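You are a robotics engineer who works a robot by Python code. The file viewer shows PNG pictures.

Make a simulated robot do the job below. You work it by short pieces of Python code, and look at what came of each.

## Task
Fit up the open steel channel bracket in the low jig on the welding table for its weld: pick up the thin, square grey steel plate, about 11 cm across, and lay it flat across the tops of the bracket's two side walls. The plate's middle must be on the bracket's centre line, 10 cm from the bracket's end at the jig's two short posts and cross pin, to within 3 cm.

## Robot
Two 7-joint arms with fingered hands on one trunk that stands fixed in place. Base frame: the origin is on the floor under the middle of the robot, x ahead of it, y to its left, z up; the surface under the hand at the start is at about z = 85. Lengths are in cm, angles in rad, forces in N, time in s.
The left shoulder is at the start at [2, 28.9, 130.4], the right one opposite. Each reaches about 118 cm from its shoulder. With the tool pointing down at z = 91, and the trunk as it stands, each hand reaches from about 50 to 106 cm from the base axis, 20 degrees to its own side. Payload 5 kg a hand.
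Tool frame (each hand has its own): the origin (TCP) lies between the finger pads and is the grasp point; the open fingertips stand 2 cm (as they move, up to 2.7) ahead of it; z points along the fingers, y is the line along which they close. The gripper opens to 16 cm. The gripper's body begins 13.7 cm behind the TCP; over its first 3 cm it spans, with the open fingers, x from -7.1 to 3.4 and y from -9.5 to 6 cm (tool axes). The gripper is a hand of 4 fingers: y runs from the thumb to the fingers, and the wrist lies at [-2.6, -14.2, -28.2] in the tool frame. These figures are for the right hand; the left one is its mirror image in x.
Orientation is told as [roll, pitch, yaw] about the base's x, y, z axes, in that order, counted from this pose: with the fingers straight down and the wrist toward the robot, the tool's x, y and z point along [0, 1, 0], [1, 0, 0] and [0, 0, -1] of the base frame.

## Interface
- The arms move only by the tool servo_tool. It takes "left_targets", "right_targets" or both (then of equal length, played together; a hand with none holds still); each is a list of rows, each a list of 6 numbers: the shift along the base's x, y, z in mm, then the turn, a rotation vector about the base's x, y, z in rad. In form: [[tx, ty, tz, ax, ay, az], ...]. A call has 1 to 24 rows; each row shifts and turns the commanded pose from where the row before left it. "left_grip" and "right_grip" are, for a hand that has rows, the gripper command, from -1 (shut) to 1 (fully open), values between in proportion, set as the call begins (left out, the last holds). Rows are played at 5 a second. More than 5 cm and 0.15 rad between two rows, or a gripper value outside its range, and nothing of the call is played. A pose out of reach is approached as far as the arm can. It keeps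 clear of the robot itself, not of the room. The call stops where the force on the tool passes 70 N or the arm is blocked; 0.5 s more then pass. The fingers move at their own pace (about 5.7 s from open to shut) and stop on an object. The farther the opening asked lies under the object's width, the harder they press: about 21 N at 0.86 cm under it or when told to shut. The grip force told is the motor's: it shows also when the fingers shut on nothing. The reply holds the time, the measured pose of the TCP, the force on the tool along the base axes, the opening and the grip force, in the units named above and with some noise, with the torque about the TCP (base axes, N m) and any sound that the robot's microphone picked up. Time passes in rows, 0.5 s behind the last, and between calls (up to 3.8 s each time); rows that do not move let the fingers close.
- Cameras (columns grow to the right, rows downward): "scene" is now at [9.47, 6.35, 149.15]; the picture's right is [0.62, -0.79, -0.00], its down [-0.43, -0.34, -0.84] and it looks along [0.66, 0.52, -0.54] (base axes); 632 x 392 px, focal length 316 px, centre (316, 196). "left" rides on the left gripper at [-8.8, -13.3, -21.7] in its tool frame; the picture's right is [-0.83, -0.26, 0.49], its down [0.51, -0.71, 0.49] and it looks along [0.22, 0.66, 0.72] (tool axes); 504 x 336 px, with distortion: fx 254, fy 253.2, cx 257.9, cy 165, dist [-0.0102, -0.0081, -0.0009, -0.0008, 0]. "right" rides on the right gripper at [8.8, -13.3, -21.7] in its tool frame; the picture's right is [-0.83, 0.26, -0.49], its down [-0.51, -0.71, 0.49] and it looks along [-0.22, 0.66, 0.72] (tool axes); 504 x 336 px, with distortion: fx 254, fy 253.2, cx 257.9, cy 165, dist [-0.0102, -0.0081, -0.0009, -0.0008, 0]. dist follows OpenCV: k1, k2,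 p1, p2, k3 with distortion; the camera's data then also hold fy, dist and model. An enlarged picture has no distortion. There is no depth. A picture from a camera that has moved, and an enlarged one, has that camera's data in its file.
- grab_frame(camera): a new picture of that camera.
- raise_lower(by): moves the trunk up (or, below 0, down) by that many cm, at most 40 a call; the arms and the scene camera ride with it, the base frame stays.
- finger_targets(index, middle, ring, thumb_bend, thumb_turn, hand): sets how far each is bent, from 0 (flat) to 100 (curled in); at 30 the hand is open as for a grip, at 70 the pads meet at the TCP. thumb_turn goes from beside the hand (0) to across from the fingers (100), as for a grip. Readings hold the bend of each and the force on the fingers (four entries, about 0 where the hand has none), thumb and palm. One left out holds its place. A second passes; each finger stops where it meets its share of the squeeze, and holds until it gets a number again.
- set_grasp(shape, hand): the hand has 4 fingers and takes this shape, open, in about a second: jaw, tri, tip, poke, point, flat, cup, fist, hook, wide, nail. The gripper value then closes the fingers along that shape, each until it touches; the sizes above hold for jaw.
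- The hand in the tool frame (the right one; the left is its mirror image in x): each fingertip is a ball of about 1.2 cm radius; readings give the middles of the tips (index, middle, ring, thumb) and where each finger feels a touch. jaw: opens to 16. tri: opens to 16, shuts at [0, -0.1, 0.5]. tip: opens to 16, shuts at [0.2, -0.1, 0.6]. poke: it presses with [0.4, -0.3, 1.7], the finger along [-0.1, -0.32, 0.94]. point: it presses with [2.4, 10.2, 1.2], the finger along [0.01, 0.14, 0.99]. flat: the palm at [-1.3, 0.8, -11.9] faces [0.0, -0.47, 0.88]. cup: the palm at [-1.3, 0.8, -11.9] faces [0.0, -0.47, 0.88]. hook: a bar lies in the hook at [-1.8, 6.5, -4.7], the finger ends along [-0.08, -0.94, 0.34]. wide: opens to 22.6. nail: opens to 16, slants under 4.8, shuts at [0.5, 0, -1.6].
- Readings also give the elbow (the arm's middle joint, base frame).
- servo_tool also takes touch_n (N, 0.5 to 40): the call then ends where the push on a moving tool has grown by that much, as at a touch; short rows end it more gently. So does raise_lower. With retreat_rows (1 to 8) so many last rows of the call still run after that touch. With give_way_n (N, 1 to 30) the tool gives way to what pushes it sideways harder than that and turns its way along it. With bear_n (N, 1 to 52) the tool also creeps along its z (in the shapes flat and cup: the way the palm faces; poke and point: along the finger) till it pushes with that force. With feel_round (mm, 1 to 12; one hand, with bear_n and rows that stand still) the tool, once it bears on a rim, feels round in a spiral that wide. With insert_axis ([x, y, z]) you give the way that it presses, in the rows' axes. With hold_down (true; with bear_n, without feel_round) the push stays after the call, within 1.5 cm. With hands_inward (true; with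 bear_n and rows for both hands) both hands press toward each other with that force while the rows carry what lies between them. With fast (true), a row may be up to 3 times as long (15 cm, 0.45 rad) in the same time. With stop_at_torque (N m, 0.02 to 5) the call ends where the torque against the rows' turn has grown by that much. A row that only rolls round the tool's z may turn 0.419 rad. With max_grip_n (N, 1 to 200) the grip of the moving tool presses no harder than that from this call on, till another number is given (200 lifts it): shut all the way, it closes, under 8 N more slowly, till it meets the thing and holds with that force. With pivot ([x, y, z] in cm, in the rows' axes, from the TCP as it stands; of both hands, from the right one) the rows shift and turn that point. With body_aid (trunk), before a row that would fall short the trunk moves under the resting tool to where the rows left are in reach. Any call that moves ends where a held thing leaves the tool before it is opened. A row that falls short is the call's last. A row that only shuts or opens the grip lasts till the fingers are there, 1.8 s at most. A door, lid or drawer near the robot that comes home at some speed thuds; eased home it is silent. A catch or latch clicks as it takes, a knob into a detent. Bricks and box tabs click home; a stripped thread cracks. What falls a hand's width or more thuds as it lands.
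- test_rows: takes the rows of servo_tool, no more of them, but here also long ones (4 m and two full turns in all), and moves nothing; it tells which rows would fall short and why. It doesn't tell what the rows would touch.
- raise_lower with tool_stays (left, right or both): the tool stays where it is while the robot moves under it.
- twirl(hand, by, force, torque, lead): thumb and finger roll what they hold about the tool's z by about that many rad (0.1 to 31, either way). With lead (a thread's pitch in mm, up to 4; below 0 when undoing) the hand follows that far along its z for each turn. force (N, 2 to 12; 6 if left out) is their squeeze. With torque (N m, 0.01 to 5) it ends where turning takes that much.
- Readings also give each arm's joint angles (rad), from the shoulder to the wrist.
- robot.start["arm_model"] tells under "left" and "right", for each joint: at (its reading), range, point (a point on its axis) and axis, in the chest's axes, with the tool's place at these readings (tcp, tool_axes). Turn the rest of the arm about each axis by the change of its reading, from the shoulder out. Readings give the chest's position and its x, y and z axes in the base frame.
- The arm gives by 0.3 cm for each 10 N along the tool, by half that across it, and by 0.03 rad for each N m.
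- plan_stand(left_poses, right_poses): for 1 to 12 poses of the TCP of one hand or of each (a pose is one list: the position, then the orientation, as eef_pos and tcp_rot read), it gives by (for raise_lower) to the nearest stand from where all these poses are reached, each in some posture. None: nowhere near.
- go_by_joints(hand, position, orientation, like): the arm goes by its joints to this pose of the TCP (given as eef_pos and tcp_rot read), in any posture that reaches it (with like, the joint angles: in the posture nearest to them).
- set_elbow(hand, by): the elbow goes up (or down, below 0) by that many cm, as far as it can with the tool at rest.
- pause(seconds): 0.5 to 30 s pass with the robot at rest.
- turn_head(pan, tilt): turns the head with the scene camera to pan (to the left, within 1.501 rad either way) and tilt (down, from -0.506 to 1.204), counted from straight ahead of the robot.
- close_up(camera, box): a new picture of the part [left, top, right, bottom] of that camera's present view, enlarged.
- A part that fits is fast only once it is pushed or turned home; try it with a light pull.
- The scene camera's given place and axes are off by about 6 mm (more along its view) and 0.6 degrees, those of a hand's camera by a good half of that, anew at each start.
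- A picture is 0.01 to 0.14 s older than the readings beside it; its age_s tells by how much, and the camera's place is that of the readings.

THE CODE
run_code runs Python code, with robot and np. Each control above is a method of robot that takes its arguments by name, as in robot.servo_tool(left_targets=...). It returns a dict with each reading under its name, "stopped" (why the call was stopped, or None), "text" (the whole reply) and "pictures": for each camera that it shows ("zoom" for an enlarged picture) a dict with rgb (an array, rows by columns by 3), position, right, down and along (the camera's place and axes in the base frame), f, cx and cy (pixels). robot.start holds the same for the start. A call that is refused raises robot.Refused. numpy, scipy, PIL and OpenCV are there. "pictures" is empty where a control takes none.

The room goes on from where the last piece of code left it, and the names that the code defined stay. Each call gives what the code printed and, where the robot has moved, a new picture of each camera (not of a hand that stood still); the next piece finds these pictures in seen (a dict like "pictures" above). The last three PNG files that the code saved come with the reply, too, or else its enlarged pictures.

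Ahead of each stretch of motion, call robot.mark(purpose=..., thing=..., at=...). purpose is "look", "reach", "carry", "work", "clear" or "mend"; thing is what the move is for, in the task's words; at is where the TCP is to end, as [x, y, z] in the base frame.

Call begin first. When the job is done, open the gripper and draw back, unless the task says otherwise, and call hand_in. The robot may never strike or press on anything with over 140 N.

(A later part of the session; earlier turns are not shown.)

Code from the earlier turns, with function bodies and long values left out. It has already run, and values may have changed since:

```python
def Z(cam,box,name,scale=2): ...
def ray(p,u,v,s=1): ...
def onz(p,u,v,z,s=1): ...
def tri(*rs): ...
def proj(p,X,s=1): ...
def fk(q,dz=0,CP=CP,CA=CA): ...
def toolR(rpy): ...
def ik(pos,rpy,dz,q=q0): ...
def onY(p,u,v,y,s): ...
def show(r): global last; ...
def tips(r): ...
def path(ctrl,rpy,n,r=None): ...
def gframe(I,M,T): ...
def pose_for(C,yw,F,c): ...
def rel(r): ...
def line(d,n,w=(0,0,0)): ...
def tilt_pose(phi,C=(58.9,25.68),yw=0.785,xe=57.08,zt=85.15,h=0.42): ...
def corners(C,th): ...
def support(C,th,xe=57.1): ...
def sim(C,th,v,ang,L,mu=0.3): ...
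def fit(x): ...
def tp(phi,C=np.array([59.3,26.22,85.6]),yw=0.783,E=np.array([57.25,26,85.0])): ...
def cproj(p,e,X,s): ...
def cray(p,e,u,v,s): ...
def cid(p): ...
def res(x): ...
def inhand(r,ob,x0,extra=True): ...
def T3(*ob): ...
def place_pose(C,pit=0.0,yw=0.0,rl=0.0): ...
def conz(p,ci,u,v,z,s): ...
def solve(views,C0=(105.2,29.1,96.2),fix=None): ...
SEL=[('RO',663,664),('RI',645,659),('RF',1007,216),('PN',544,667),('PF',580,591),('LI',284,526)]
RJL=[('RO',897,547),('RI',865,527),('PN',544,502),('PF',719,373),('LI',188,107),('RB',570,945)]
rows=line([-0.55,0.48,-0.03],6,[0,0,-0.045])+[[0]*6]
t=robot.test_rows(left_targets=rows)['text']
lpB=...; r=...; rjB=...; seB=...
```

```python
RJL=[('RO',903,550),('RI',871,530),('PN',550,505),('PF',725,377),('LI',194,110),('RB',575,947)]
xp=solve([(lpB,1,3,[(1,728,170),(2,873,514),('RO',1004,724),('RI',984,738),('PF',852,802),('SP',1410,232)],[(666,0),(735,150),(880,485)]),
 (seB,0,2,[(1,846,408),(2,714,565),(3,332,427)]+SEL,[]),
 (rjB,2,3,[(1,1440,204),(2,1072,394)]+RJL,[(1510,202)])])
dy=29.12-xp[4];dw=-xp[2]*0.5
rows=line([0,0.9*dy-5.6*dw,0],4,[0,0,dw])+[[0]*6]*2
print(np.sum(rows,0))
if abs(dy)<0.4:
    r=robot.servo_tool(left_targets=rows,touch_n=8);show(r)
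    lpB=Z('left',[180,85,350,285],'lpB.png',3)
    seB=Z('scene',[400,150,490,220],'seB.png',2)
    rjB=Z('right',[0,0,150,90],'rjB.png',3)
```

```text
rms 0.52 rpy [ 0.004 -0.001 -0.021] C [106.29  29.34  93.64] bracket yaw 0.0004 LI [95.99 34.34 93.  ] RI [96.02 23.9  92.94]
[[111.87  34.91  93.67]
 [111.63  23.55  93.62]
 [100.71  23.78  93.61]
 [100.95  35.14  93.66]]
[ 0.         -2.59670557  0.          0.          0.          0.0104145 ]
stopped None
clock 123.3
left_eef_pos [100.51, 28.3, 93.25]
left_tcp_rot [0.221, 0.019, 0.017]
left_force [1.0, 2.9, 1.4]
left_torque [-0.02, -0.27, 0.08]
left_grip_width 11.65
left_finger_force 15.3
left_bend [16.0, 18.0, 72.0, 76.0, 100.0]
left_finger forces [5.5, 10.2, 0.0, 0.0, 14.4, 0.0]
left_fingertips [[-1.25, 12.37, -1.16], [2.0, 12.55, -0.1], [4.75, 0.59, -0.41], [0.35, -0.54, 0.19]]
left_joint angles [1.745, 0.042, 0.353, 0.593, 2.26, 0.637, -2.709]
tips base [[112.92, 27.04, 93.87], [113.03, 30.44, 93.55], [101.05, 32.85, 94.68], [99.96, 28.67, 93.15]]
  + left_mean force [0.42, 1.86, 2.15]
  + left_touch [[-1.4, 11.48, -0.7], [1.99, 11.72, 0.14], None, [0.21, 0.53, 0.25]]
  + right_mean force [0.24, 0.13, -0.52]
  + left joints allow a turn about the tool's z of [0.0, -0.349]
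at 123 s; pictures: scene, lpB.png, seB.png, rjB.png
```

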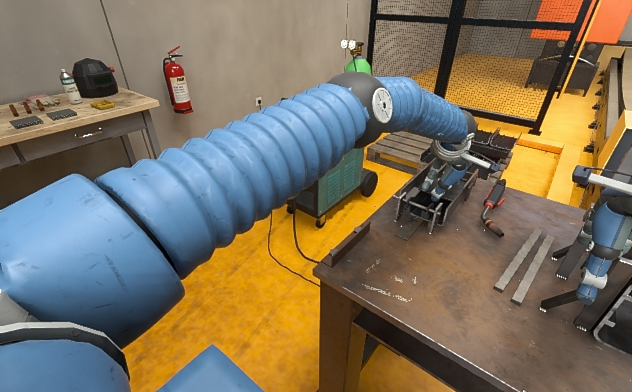

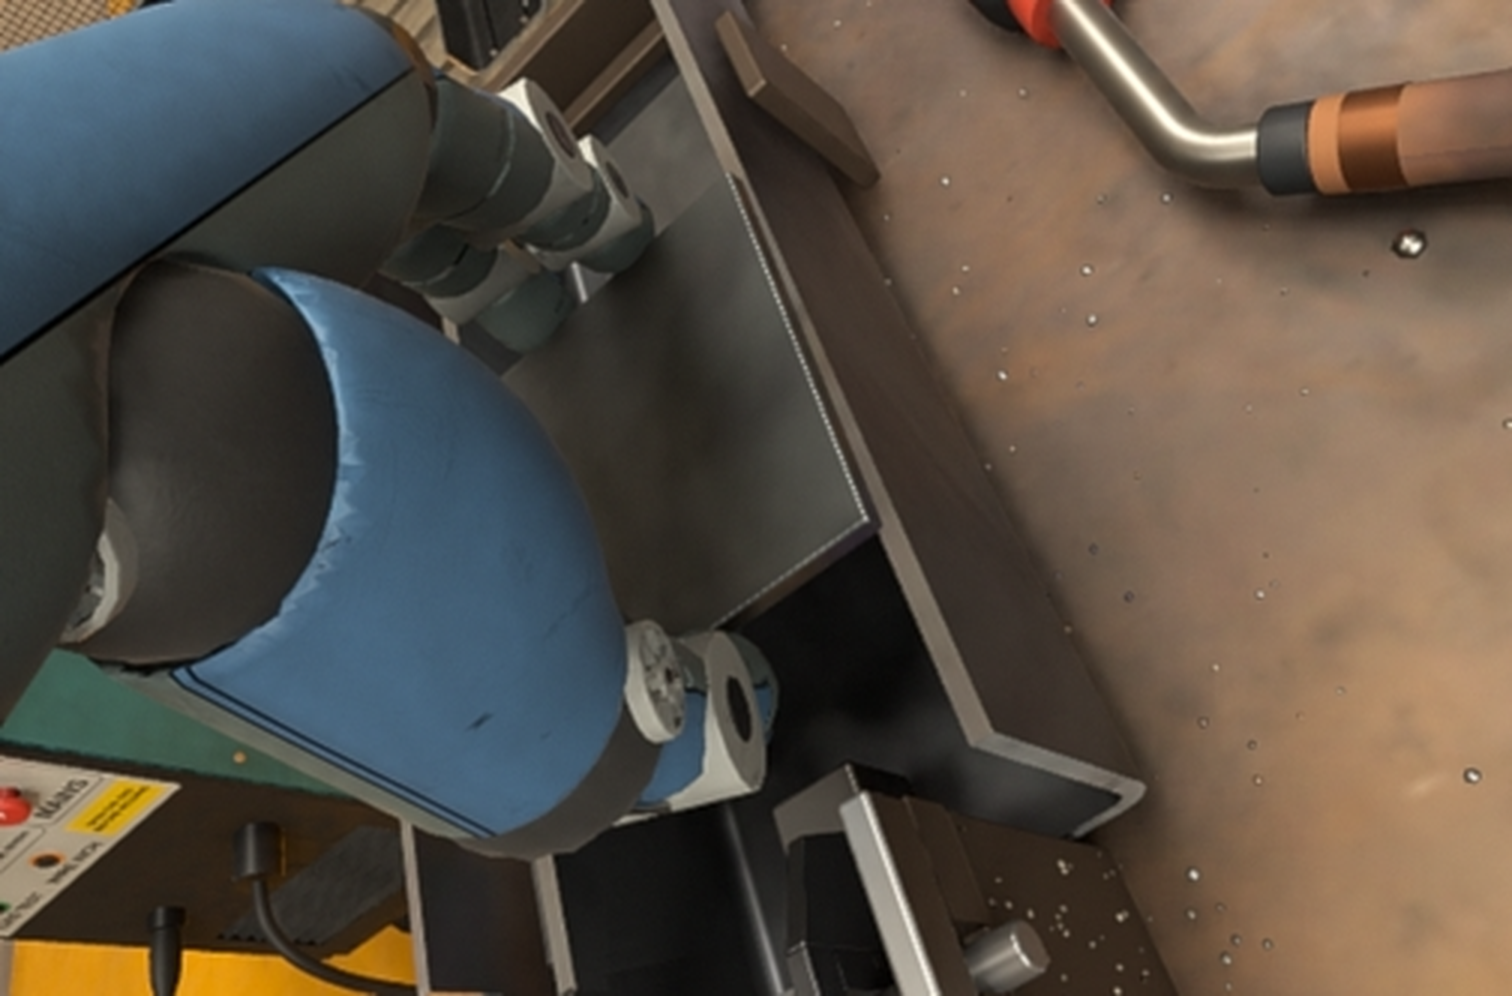

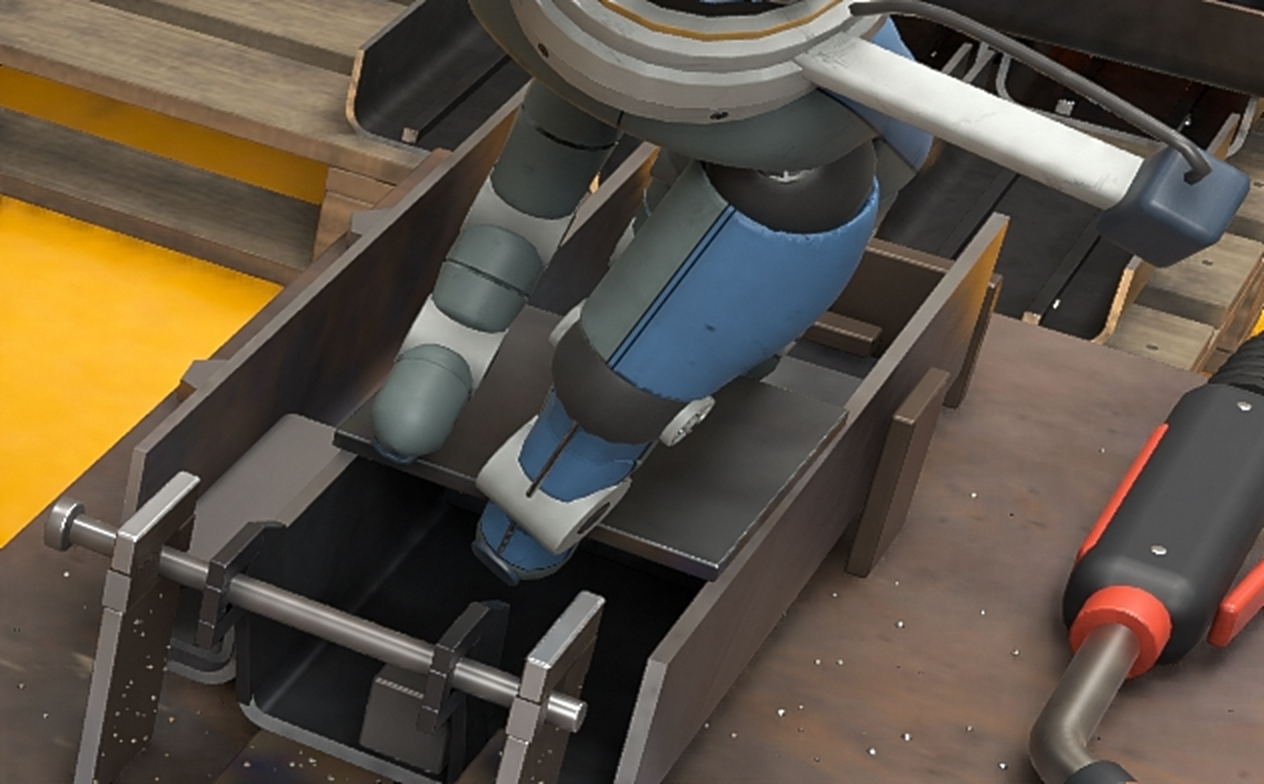

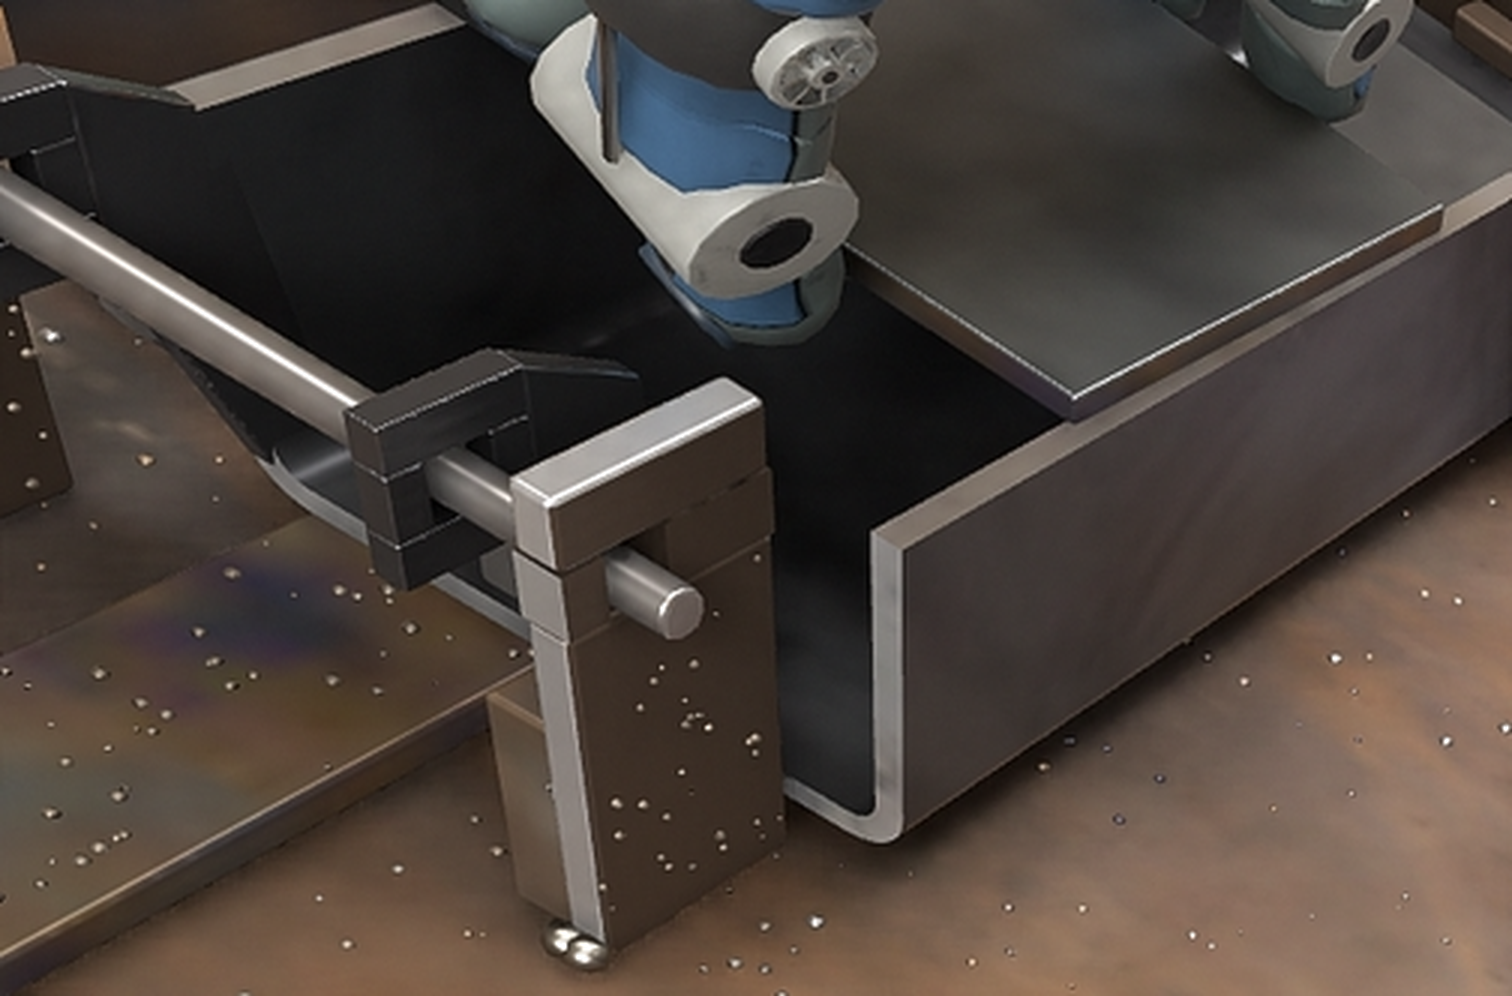

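```python
r=robot.servo_tool(left_targets=line([0,-0.22,0.02],4)+[[0]*6]*2,touch_n=8);show(r)
lpB=Z('left',[180,85,350,285],'lpB.png',3)
seB=Z('scene',[400,150,490,220],'seB.png',2)
rjB=Z('right',[0,0,150,90],'rjB.png',3)
```

```text
stopped None
clock 124.7
left_eef_pos [100.76, 28.07, 93.17]
left_tcp_rot [0.222, 0.017, 0.021]
left_force [-1.0, 3.1, 2.6]
left_torque [-0.05, -0.25, 0.18]
left_grip_width 11.65
left_finger_force 14.8
left_bend [16.0, 18.0, 72.0, 76.0, 100.0]
left_finger forces [5.1, 9.4, 0.0, 0.0, 15.2, 0.0]
left_fingertips [[-1.25, 12.37, -1.16], [2.0, 12.55, -0.1], [4.75, 0.59, -0.41], [0.35, -0.54, 0.19]]
left_joint angles [1.74, 0.038, 0.353, 0.583, 2.26, 0.642, -2.705]
tips base [[113.17, 26.86, 93.82], [113.27, 30.26, 93.49], [101.28, 32.63, 94.61], [100.21, 28.44, 93.07]]
  + left_mean force [-1.19, 2.51, 1.99]
  + left_touch [[-1.32, 11.49, -0.65], [1.97, 11.73, 0.17], None, [0.22, 0.53, 0.22]]
  + right_mean force [0.28, -0.13, -0.34]
  + left joints allow a turn about the tool's z of [0.0, -0.349]
at 125 s; pictures: scene, lpB.png, seB.png, rjB.png
```

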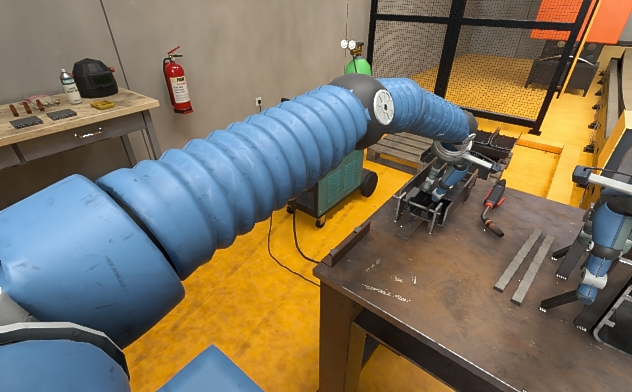

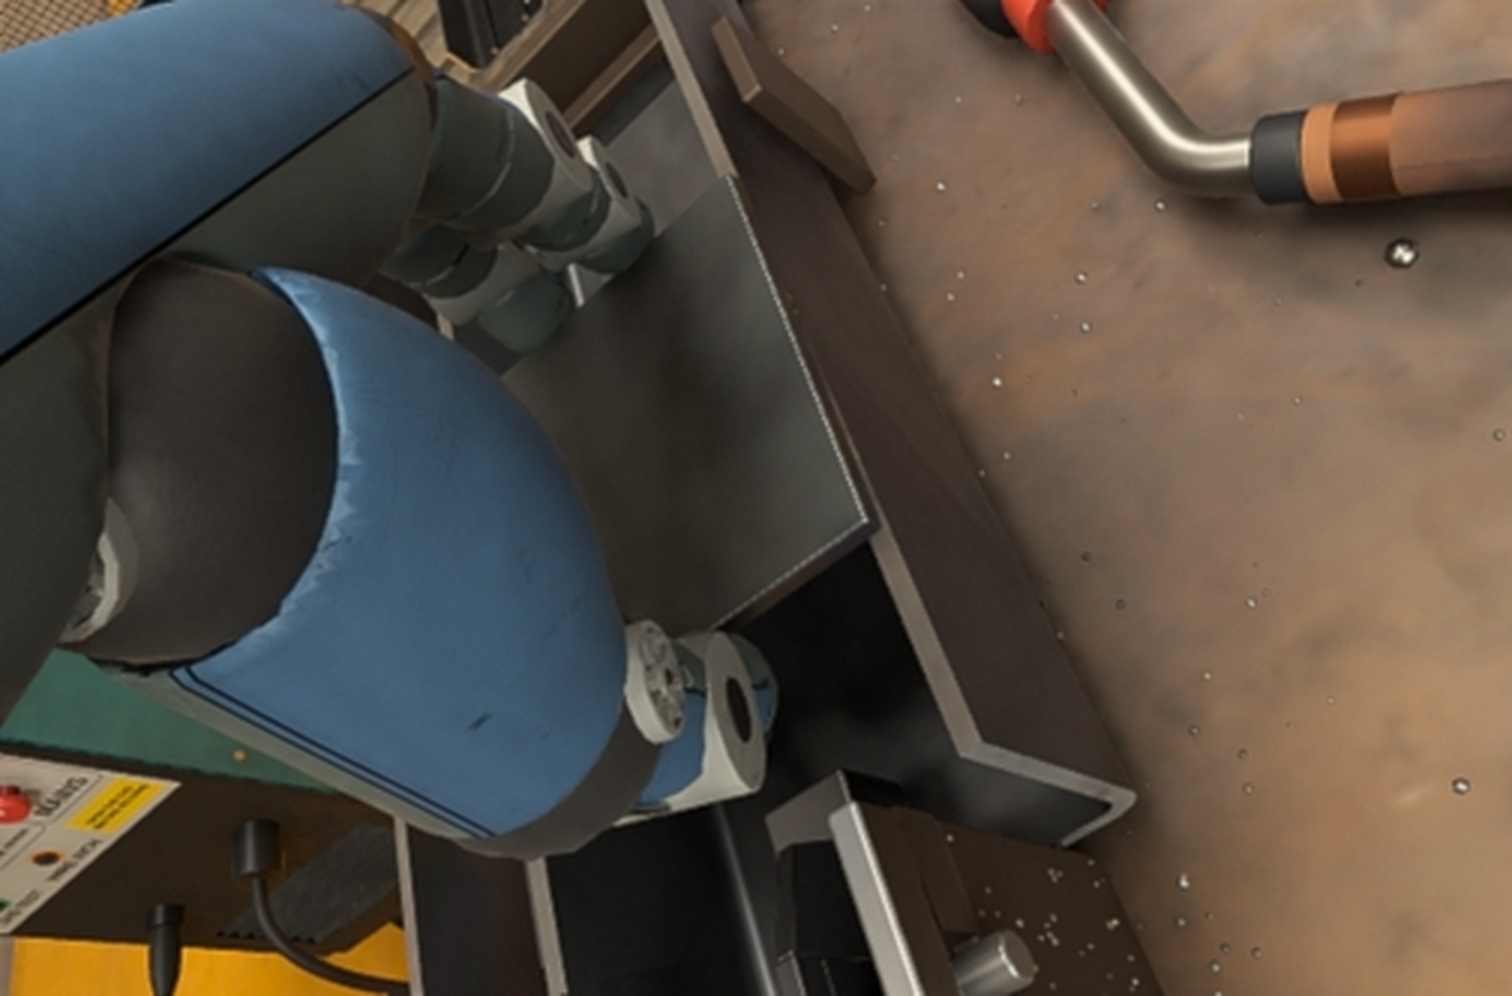

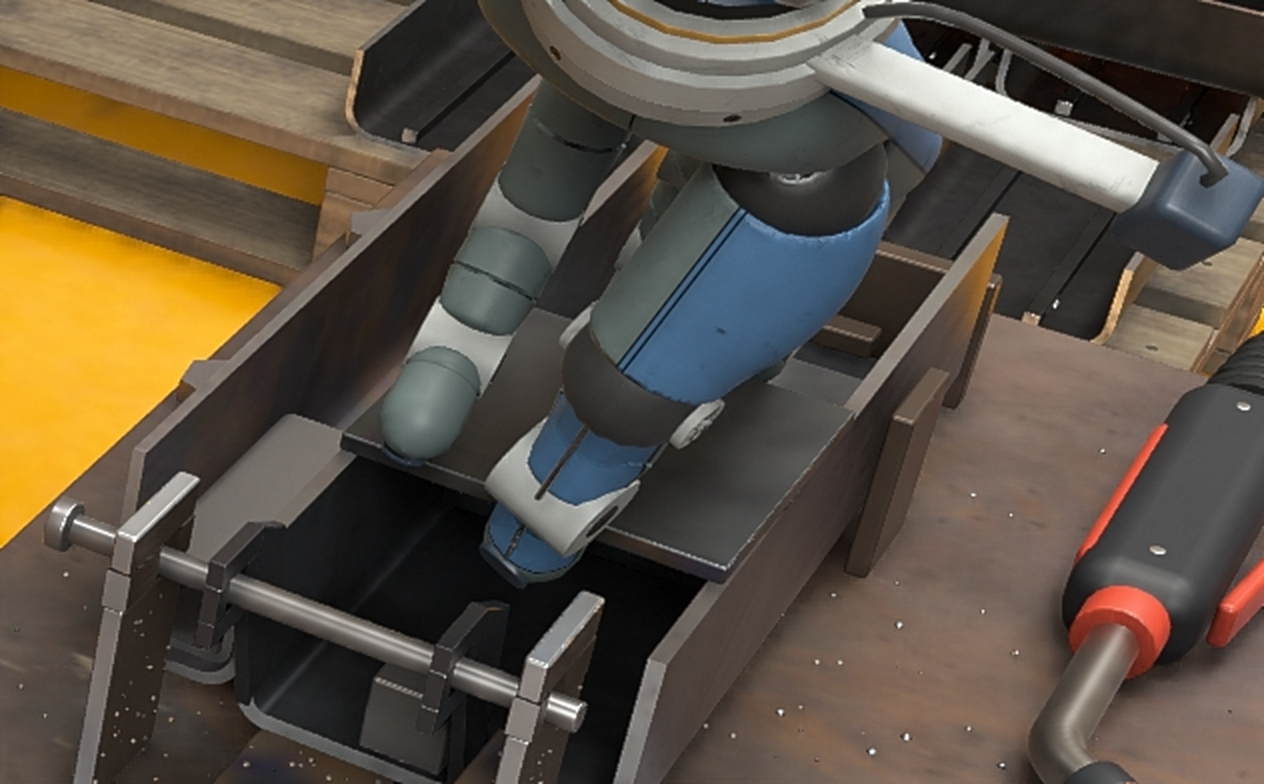

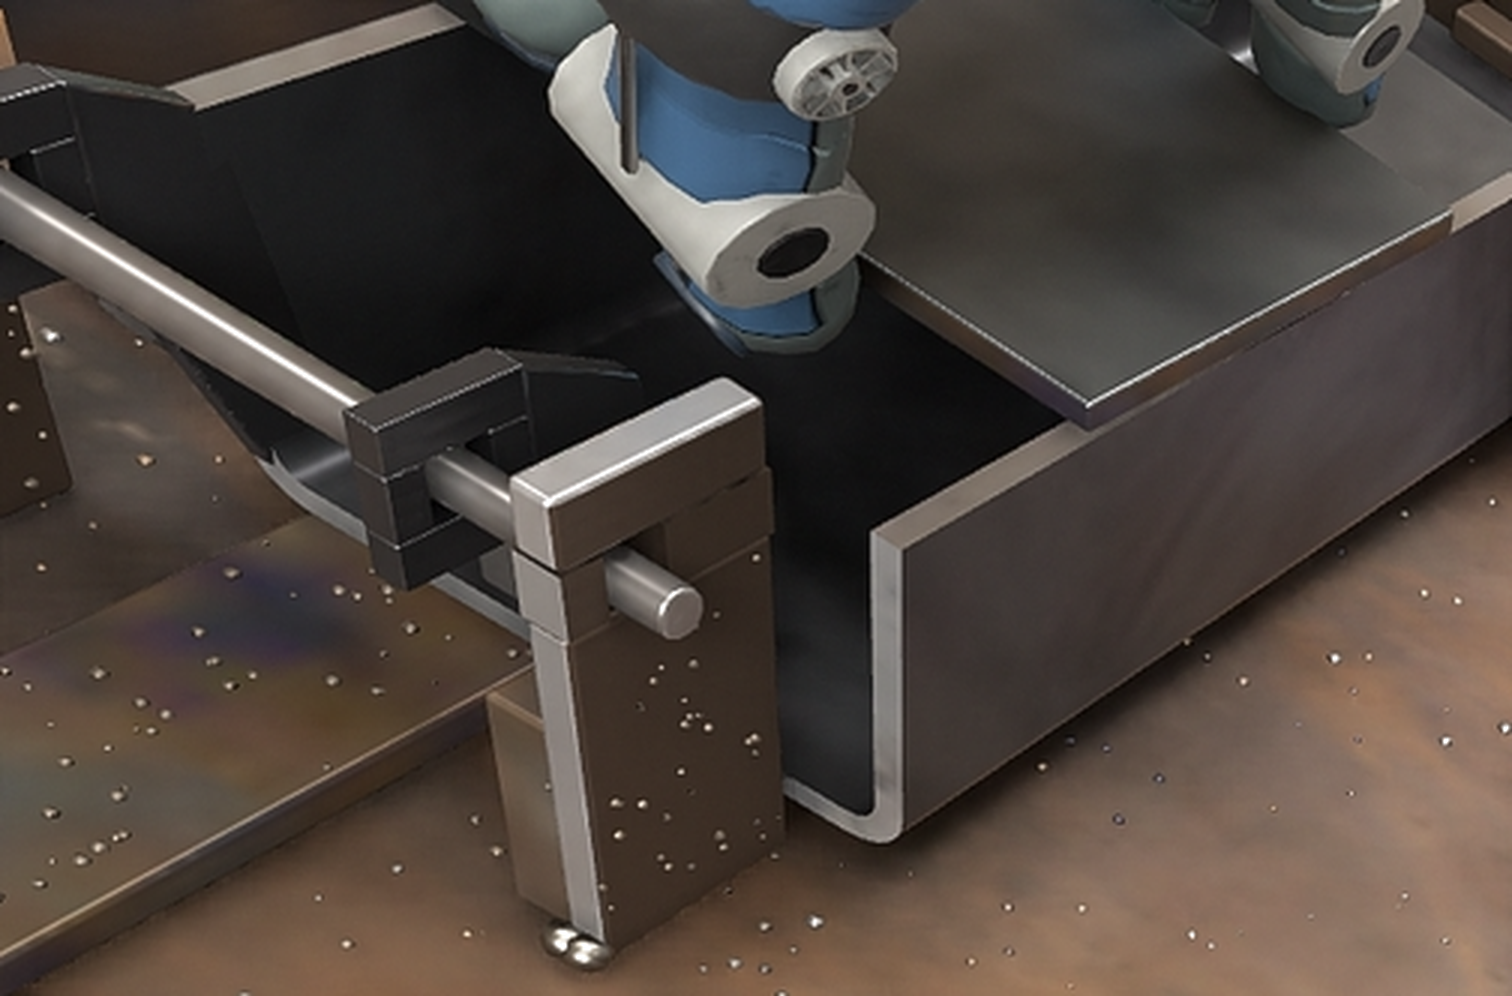

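```python
robot.mark(purpose='clear',thing='square grey steel plate',at=[78.0,40.0,108.0])
r=robot.finger_targets(thumb_bend=66,hand='left');show(r)
lpB=Z('left',[180,85,350,285],'lpB.png',3)
seB=Z('scene',[400,150,490,220],'seB.png',2)
rjB=Z('right',[0,0,150,90],'rjB.png',3)
```

```text
stopped None
clock 126.1
left_eef_pos [100.67, 28.08, 93.28]
left_tcp_rot [0.229, 0.033, 0.013]
left_force [-0.8, 2.7, 5.9]
left_torque [0.12, 0.07, -0.23]
left_grip_width 14.96
left_finger_force 4.8
left_bend [18.0, 19.0, 72.0, 36.0, 100.0]
left_finger forces [0.1, 0.0, 3.9, 0.0, 4.7, 0.0]
left_fingertips [[-1.34, 12.08, -1.06], [2.01, 12.23, 0.14], [4.82, 0.48, -0.55], [1.13, -4.08, 0.71]]
left_joint angles [1.723, 0.035, 0.374, 0.541, 2.271, 0.675, -2.749]
tips base [[112.79, 26.69, 93.61], [112.88, 30.23, 93.2], [101.14, 32.66, 94.89], [96.56, 29.29, 92.98]]
  + left_mean force [2.89, 0.45, 3.21]
  + left_touch [None, None, [3.99, 0.07, 0.76], [-0.06, -4.48, 0.49]]
  + right_mean force [-0.07, -0.06, 0.12]
at 126 s; pictures: scene, left, lpB.png, seB.png, rjB.png
```

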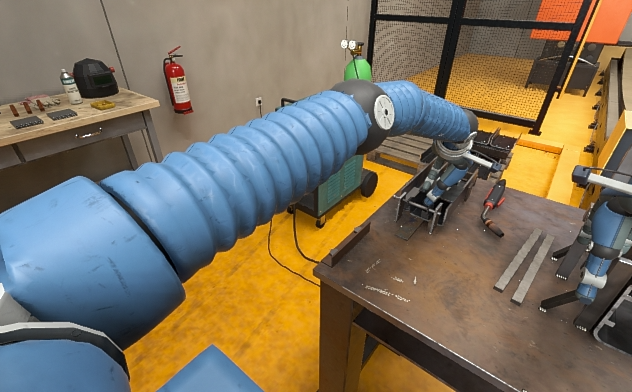

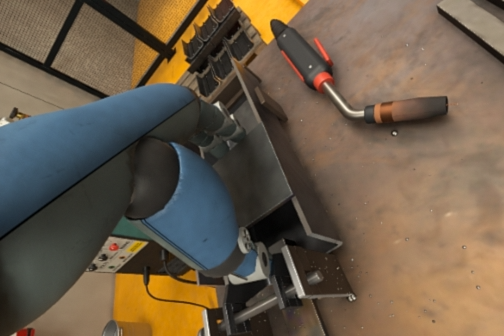

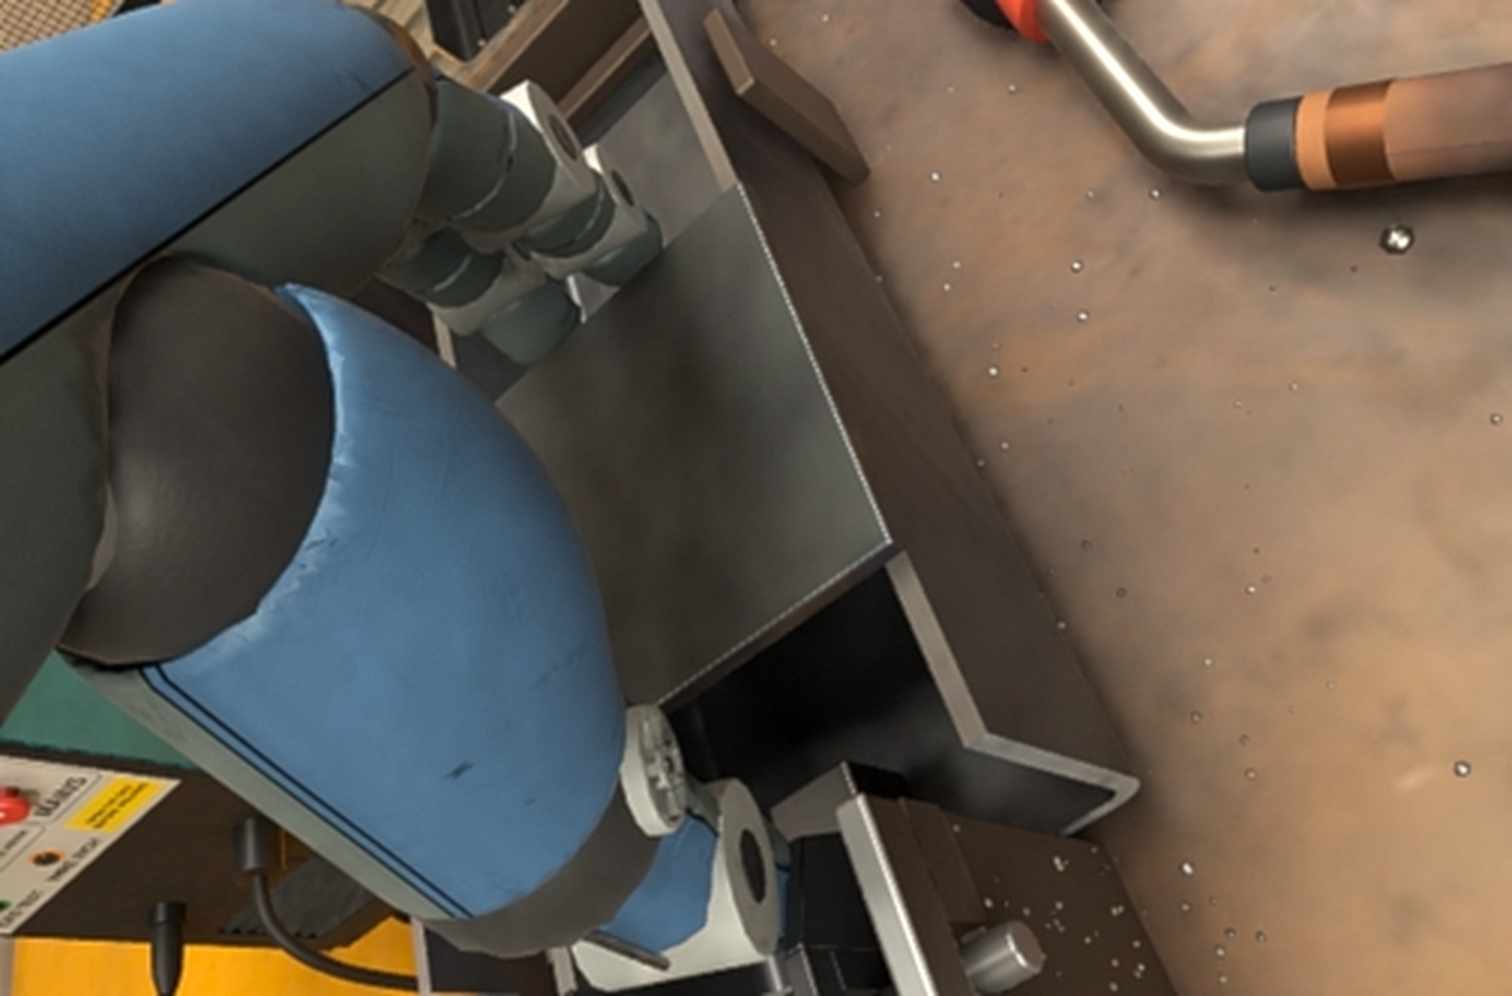

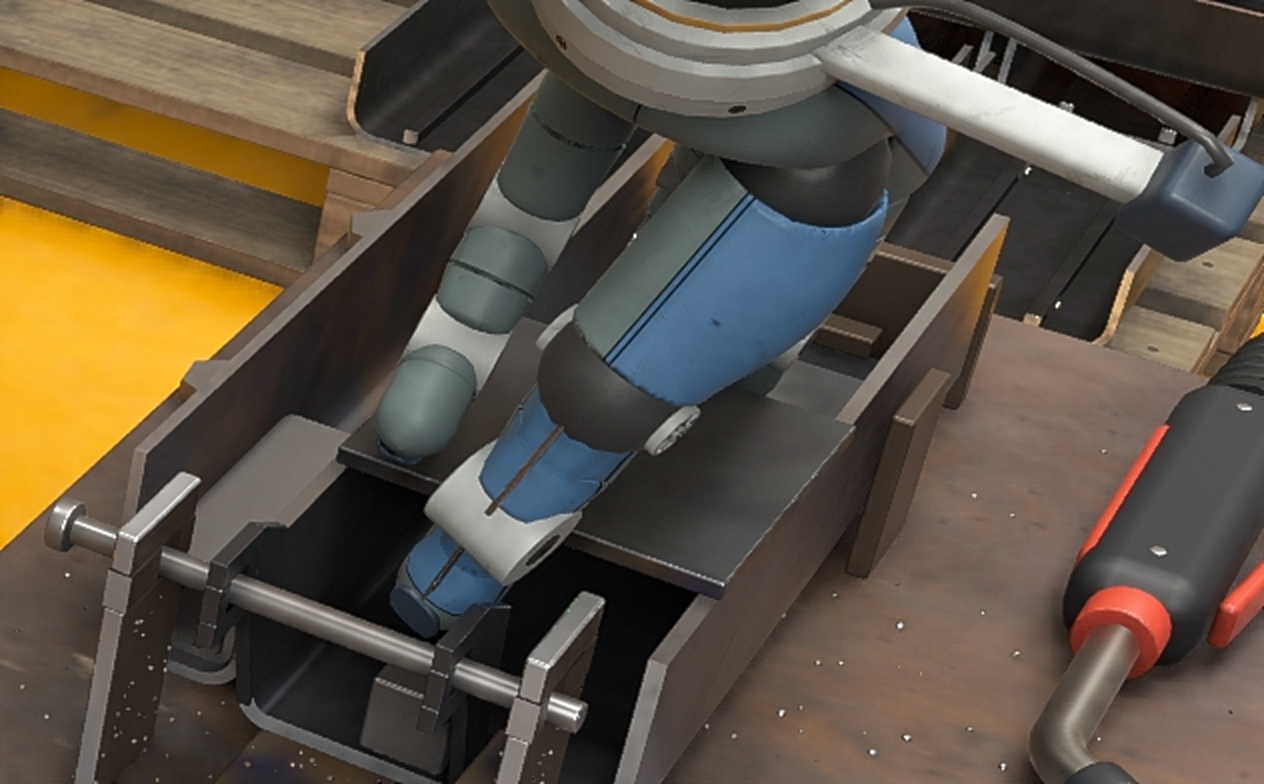

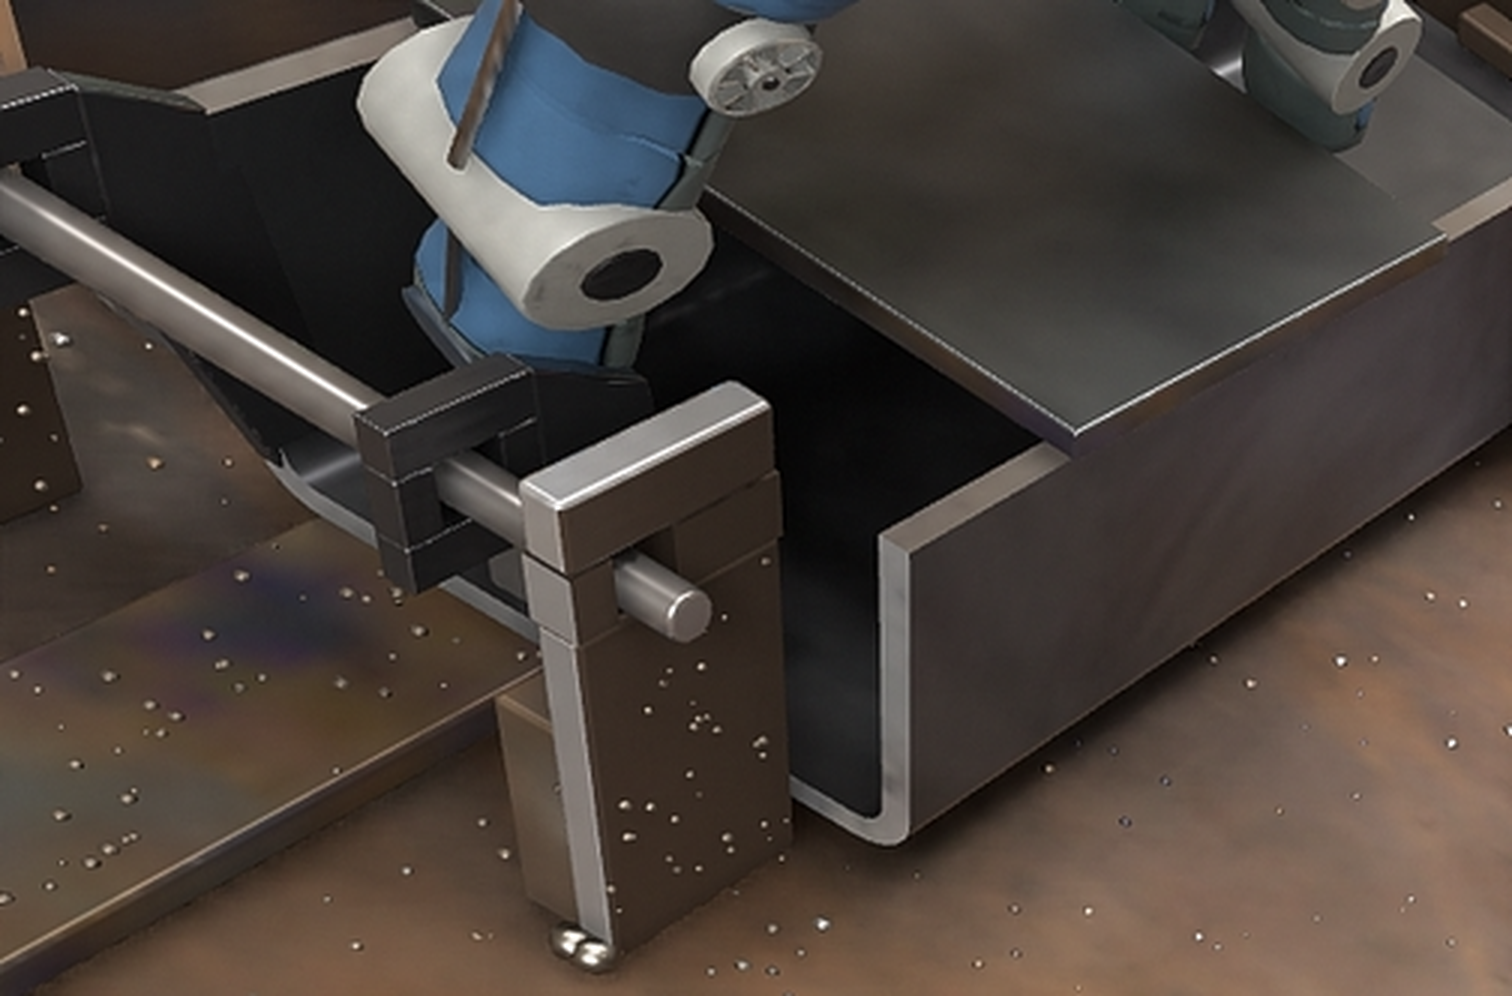

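```python
SEL=[('RO',666,664),('RI',648,659),('RF',1008,217),('PN',547,667),('PF',583,591),('LI',287,527)]
RJL=[('RO',911,554),('RI',879,534),('PN',559,509),('PF',734,381),('LI',205,114),('RB',584,950)]
xp=solve([(lpB,1,3,[(1,738,182),(2,892,542),('RO',986,733),('RI',965,747),('PF',836,808),('SP',1397,240)],[(655,0),(724,150)]),
 (seB,0,2,[(1,856,426),(2,725,586),(3,338,447)]+SEL,[]),
 (rjB,2,3,[(1,1449,233),(2,1076,436)]+RJL,[(1510,207)])])
rows=line([0.4,0,3.8],9,[0,-0.04,0])
t=robot.test_rows(left_targets=rows)['text'];print(t)
if t.startswith('every'):
    r=robot.servo_tool(left_targets=rows);show(r)
    lpB=Z('left',[180,85,350,285],'lpB.png',3)
    seB=Z('scene',[400,150,490,220],'seB.png',2)
    rjB=Z('right',[0,0,150,90],'rjB.png',3)
```

```text
rms 0.28 rpy [ 0.001 -0.006 -0.019] C [105.5   28.89  93.59] bracket yaw 0.0016 LI [96.   34.34 92.98] RI [96.02 23.92 92.96]
[[111.06  34.46  93.62]
 [110.85  23.1   93.62]
 [ 99.93  23.31  93.55]
 [100.14  34.67  93.56]]
every row is in reach
left fingertips at the last pose, as now bent (base frame): [[113.0, 26.6, 97.7], [113.1, 30.1, 97.4], [101.3, 32.5, 98.4], [96.8, 29.1, 96.3]]
stopped None
clock 129.0
left_eef_pos [100.98, 27.92, 96.73]
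left_tcp_rot [0.225, -0.012, 0.011]
left_force [-0.7, 0.6, 0.0]
left_torque [0.03, -0.01, 0.0]
left_grip_width 13.38
left_finger_force 0.1
left_bend [17.0, 19.0, 72.0, 68.0, 100.0]
left_finger forces [0.0, 0.0, 0.1, 0.0, 0.0, 0.0]
left_fingertips [[-1.35, 12.03, -0.96], [2.01, 12.3, 0.14], [4.74, 0.65, -0.54], [0.27, -2.71, 0.69]]
left_joint angles [1.817, 0.051, 0.347, 0.67, 2.225, 0.618, -2.663]
tips base [[113.02, 26.52, 97.51], [113.25, 30.05, 97.19], [101.56, 32.43, 98.32], [98.27, 28.31, 96.09]]
  + left joints allow a turn about the tool's z of [0.175, -0.524]
at 129 s; pictures: scene, left, lpB.png, seB.png, rjB.png
```

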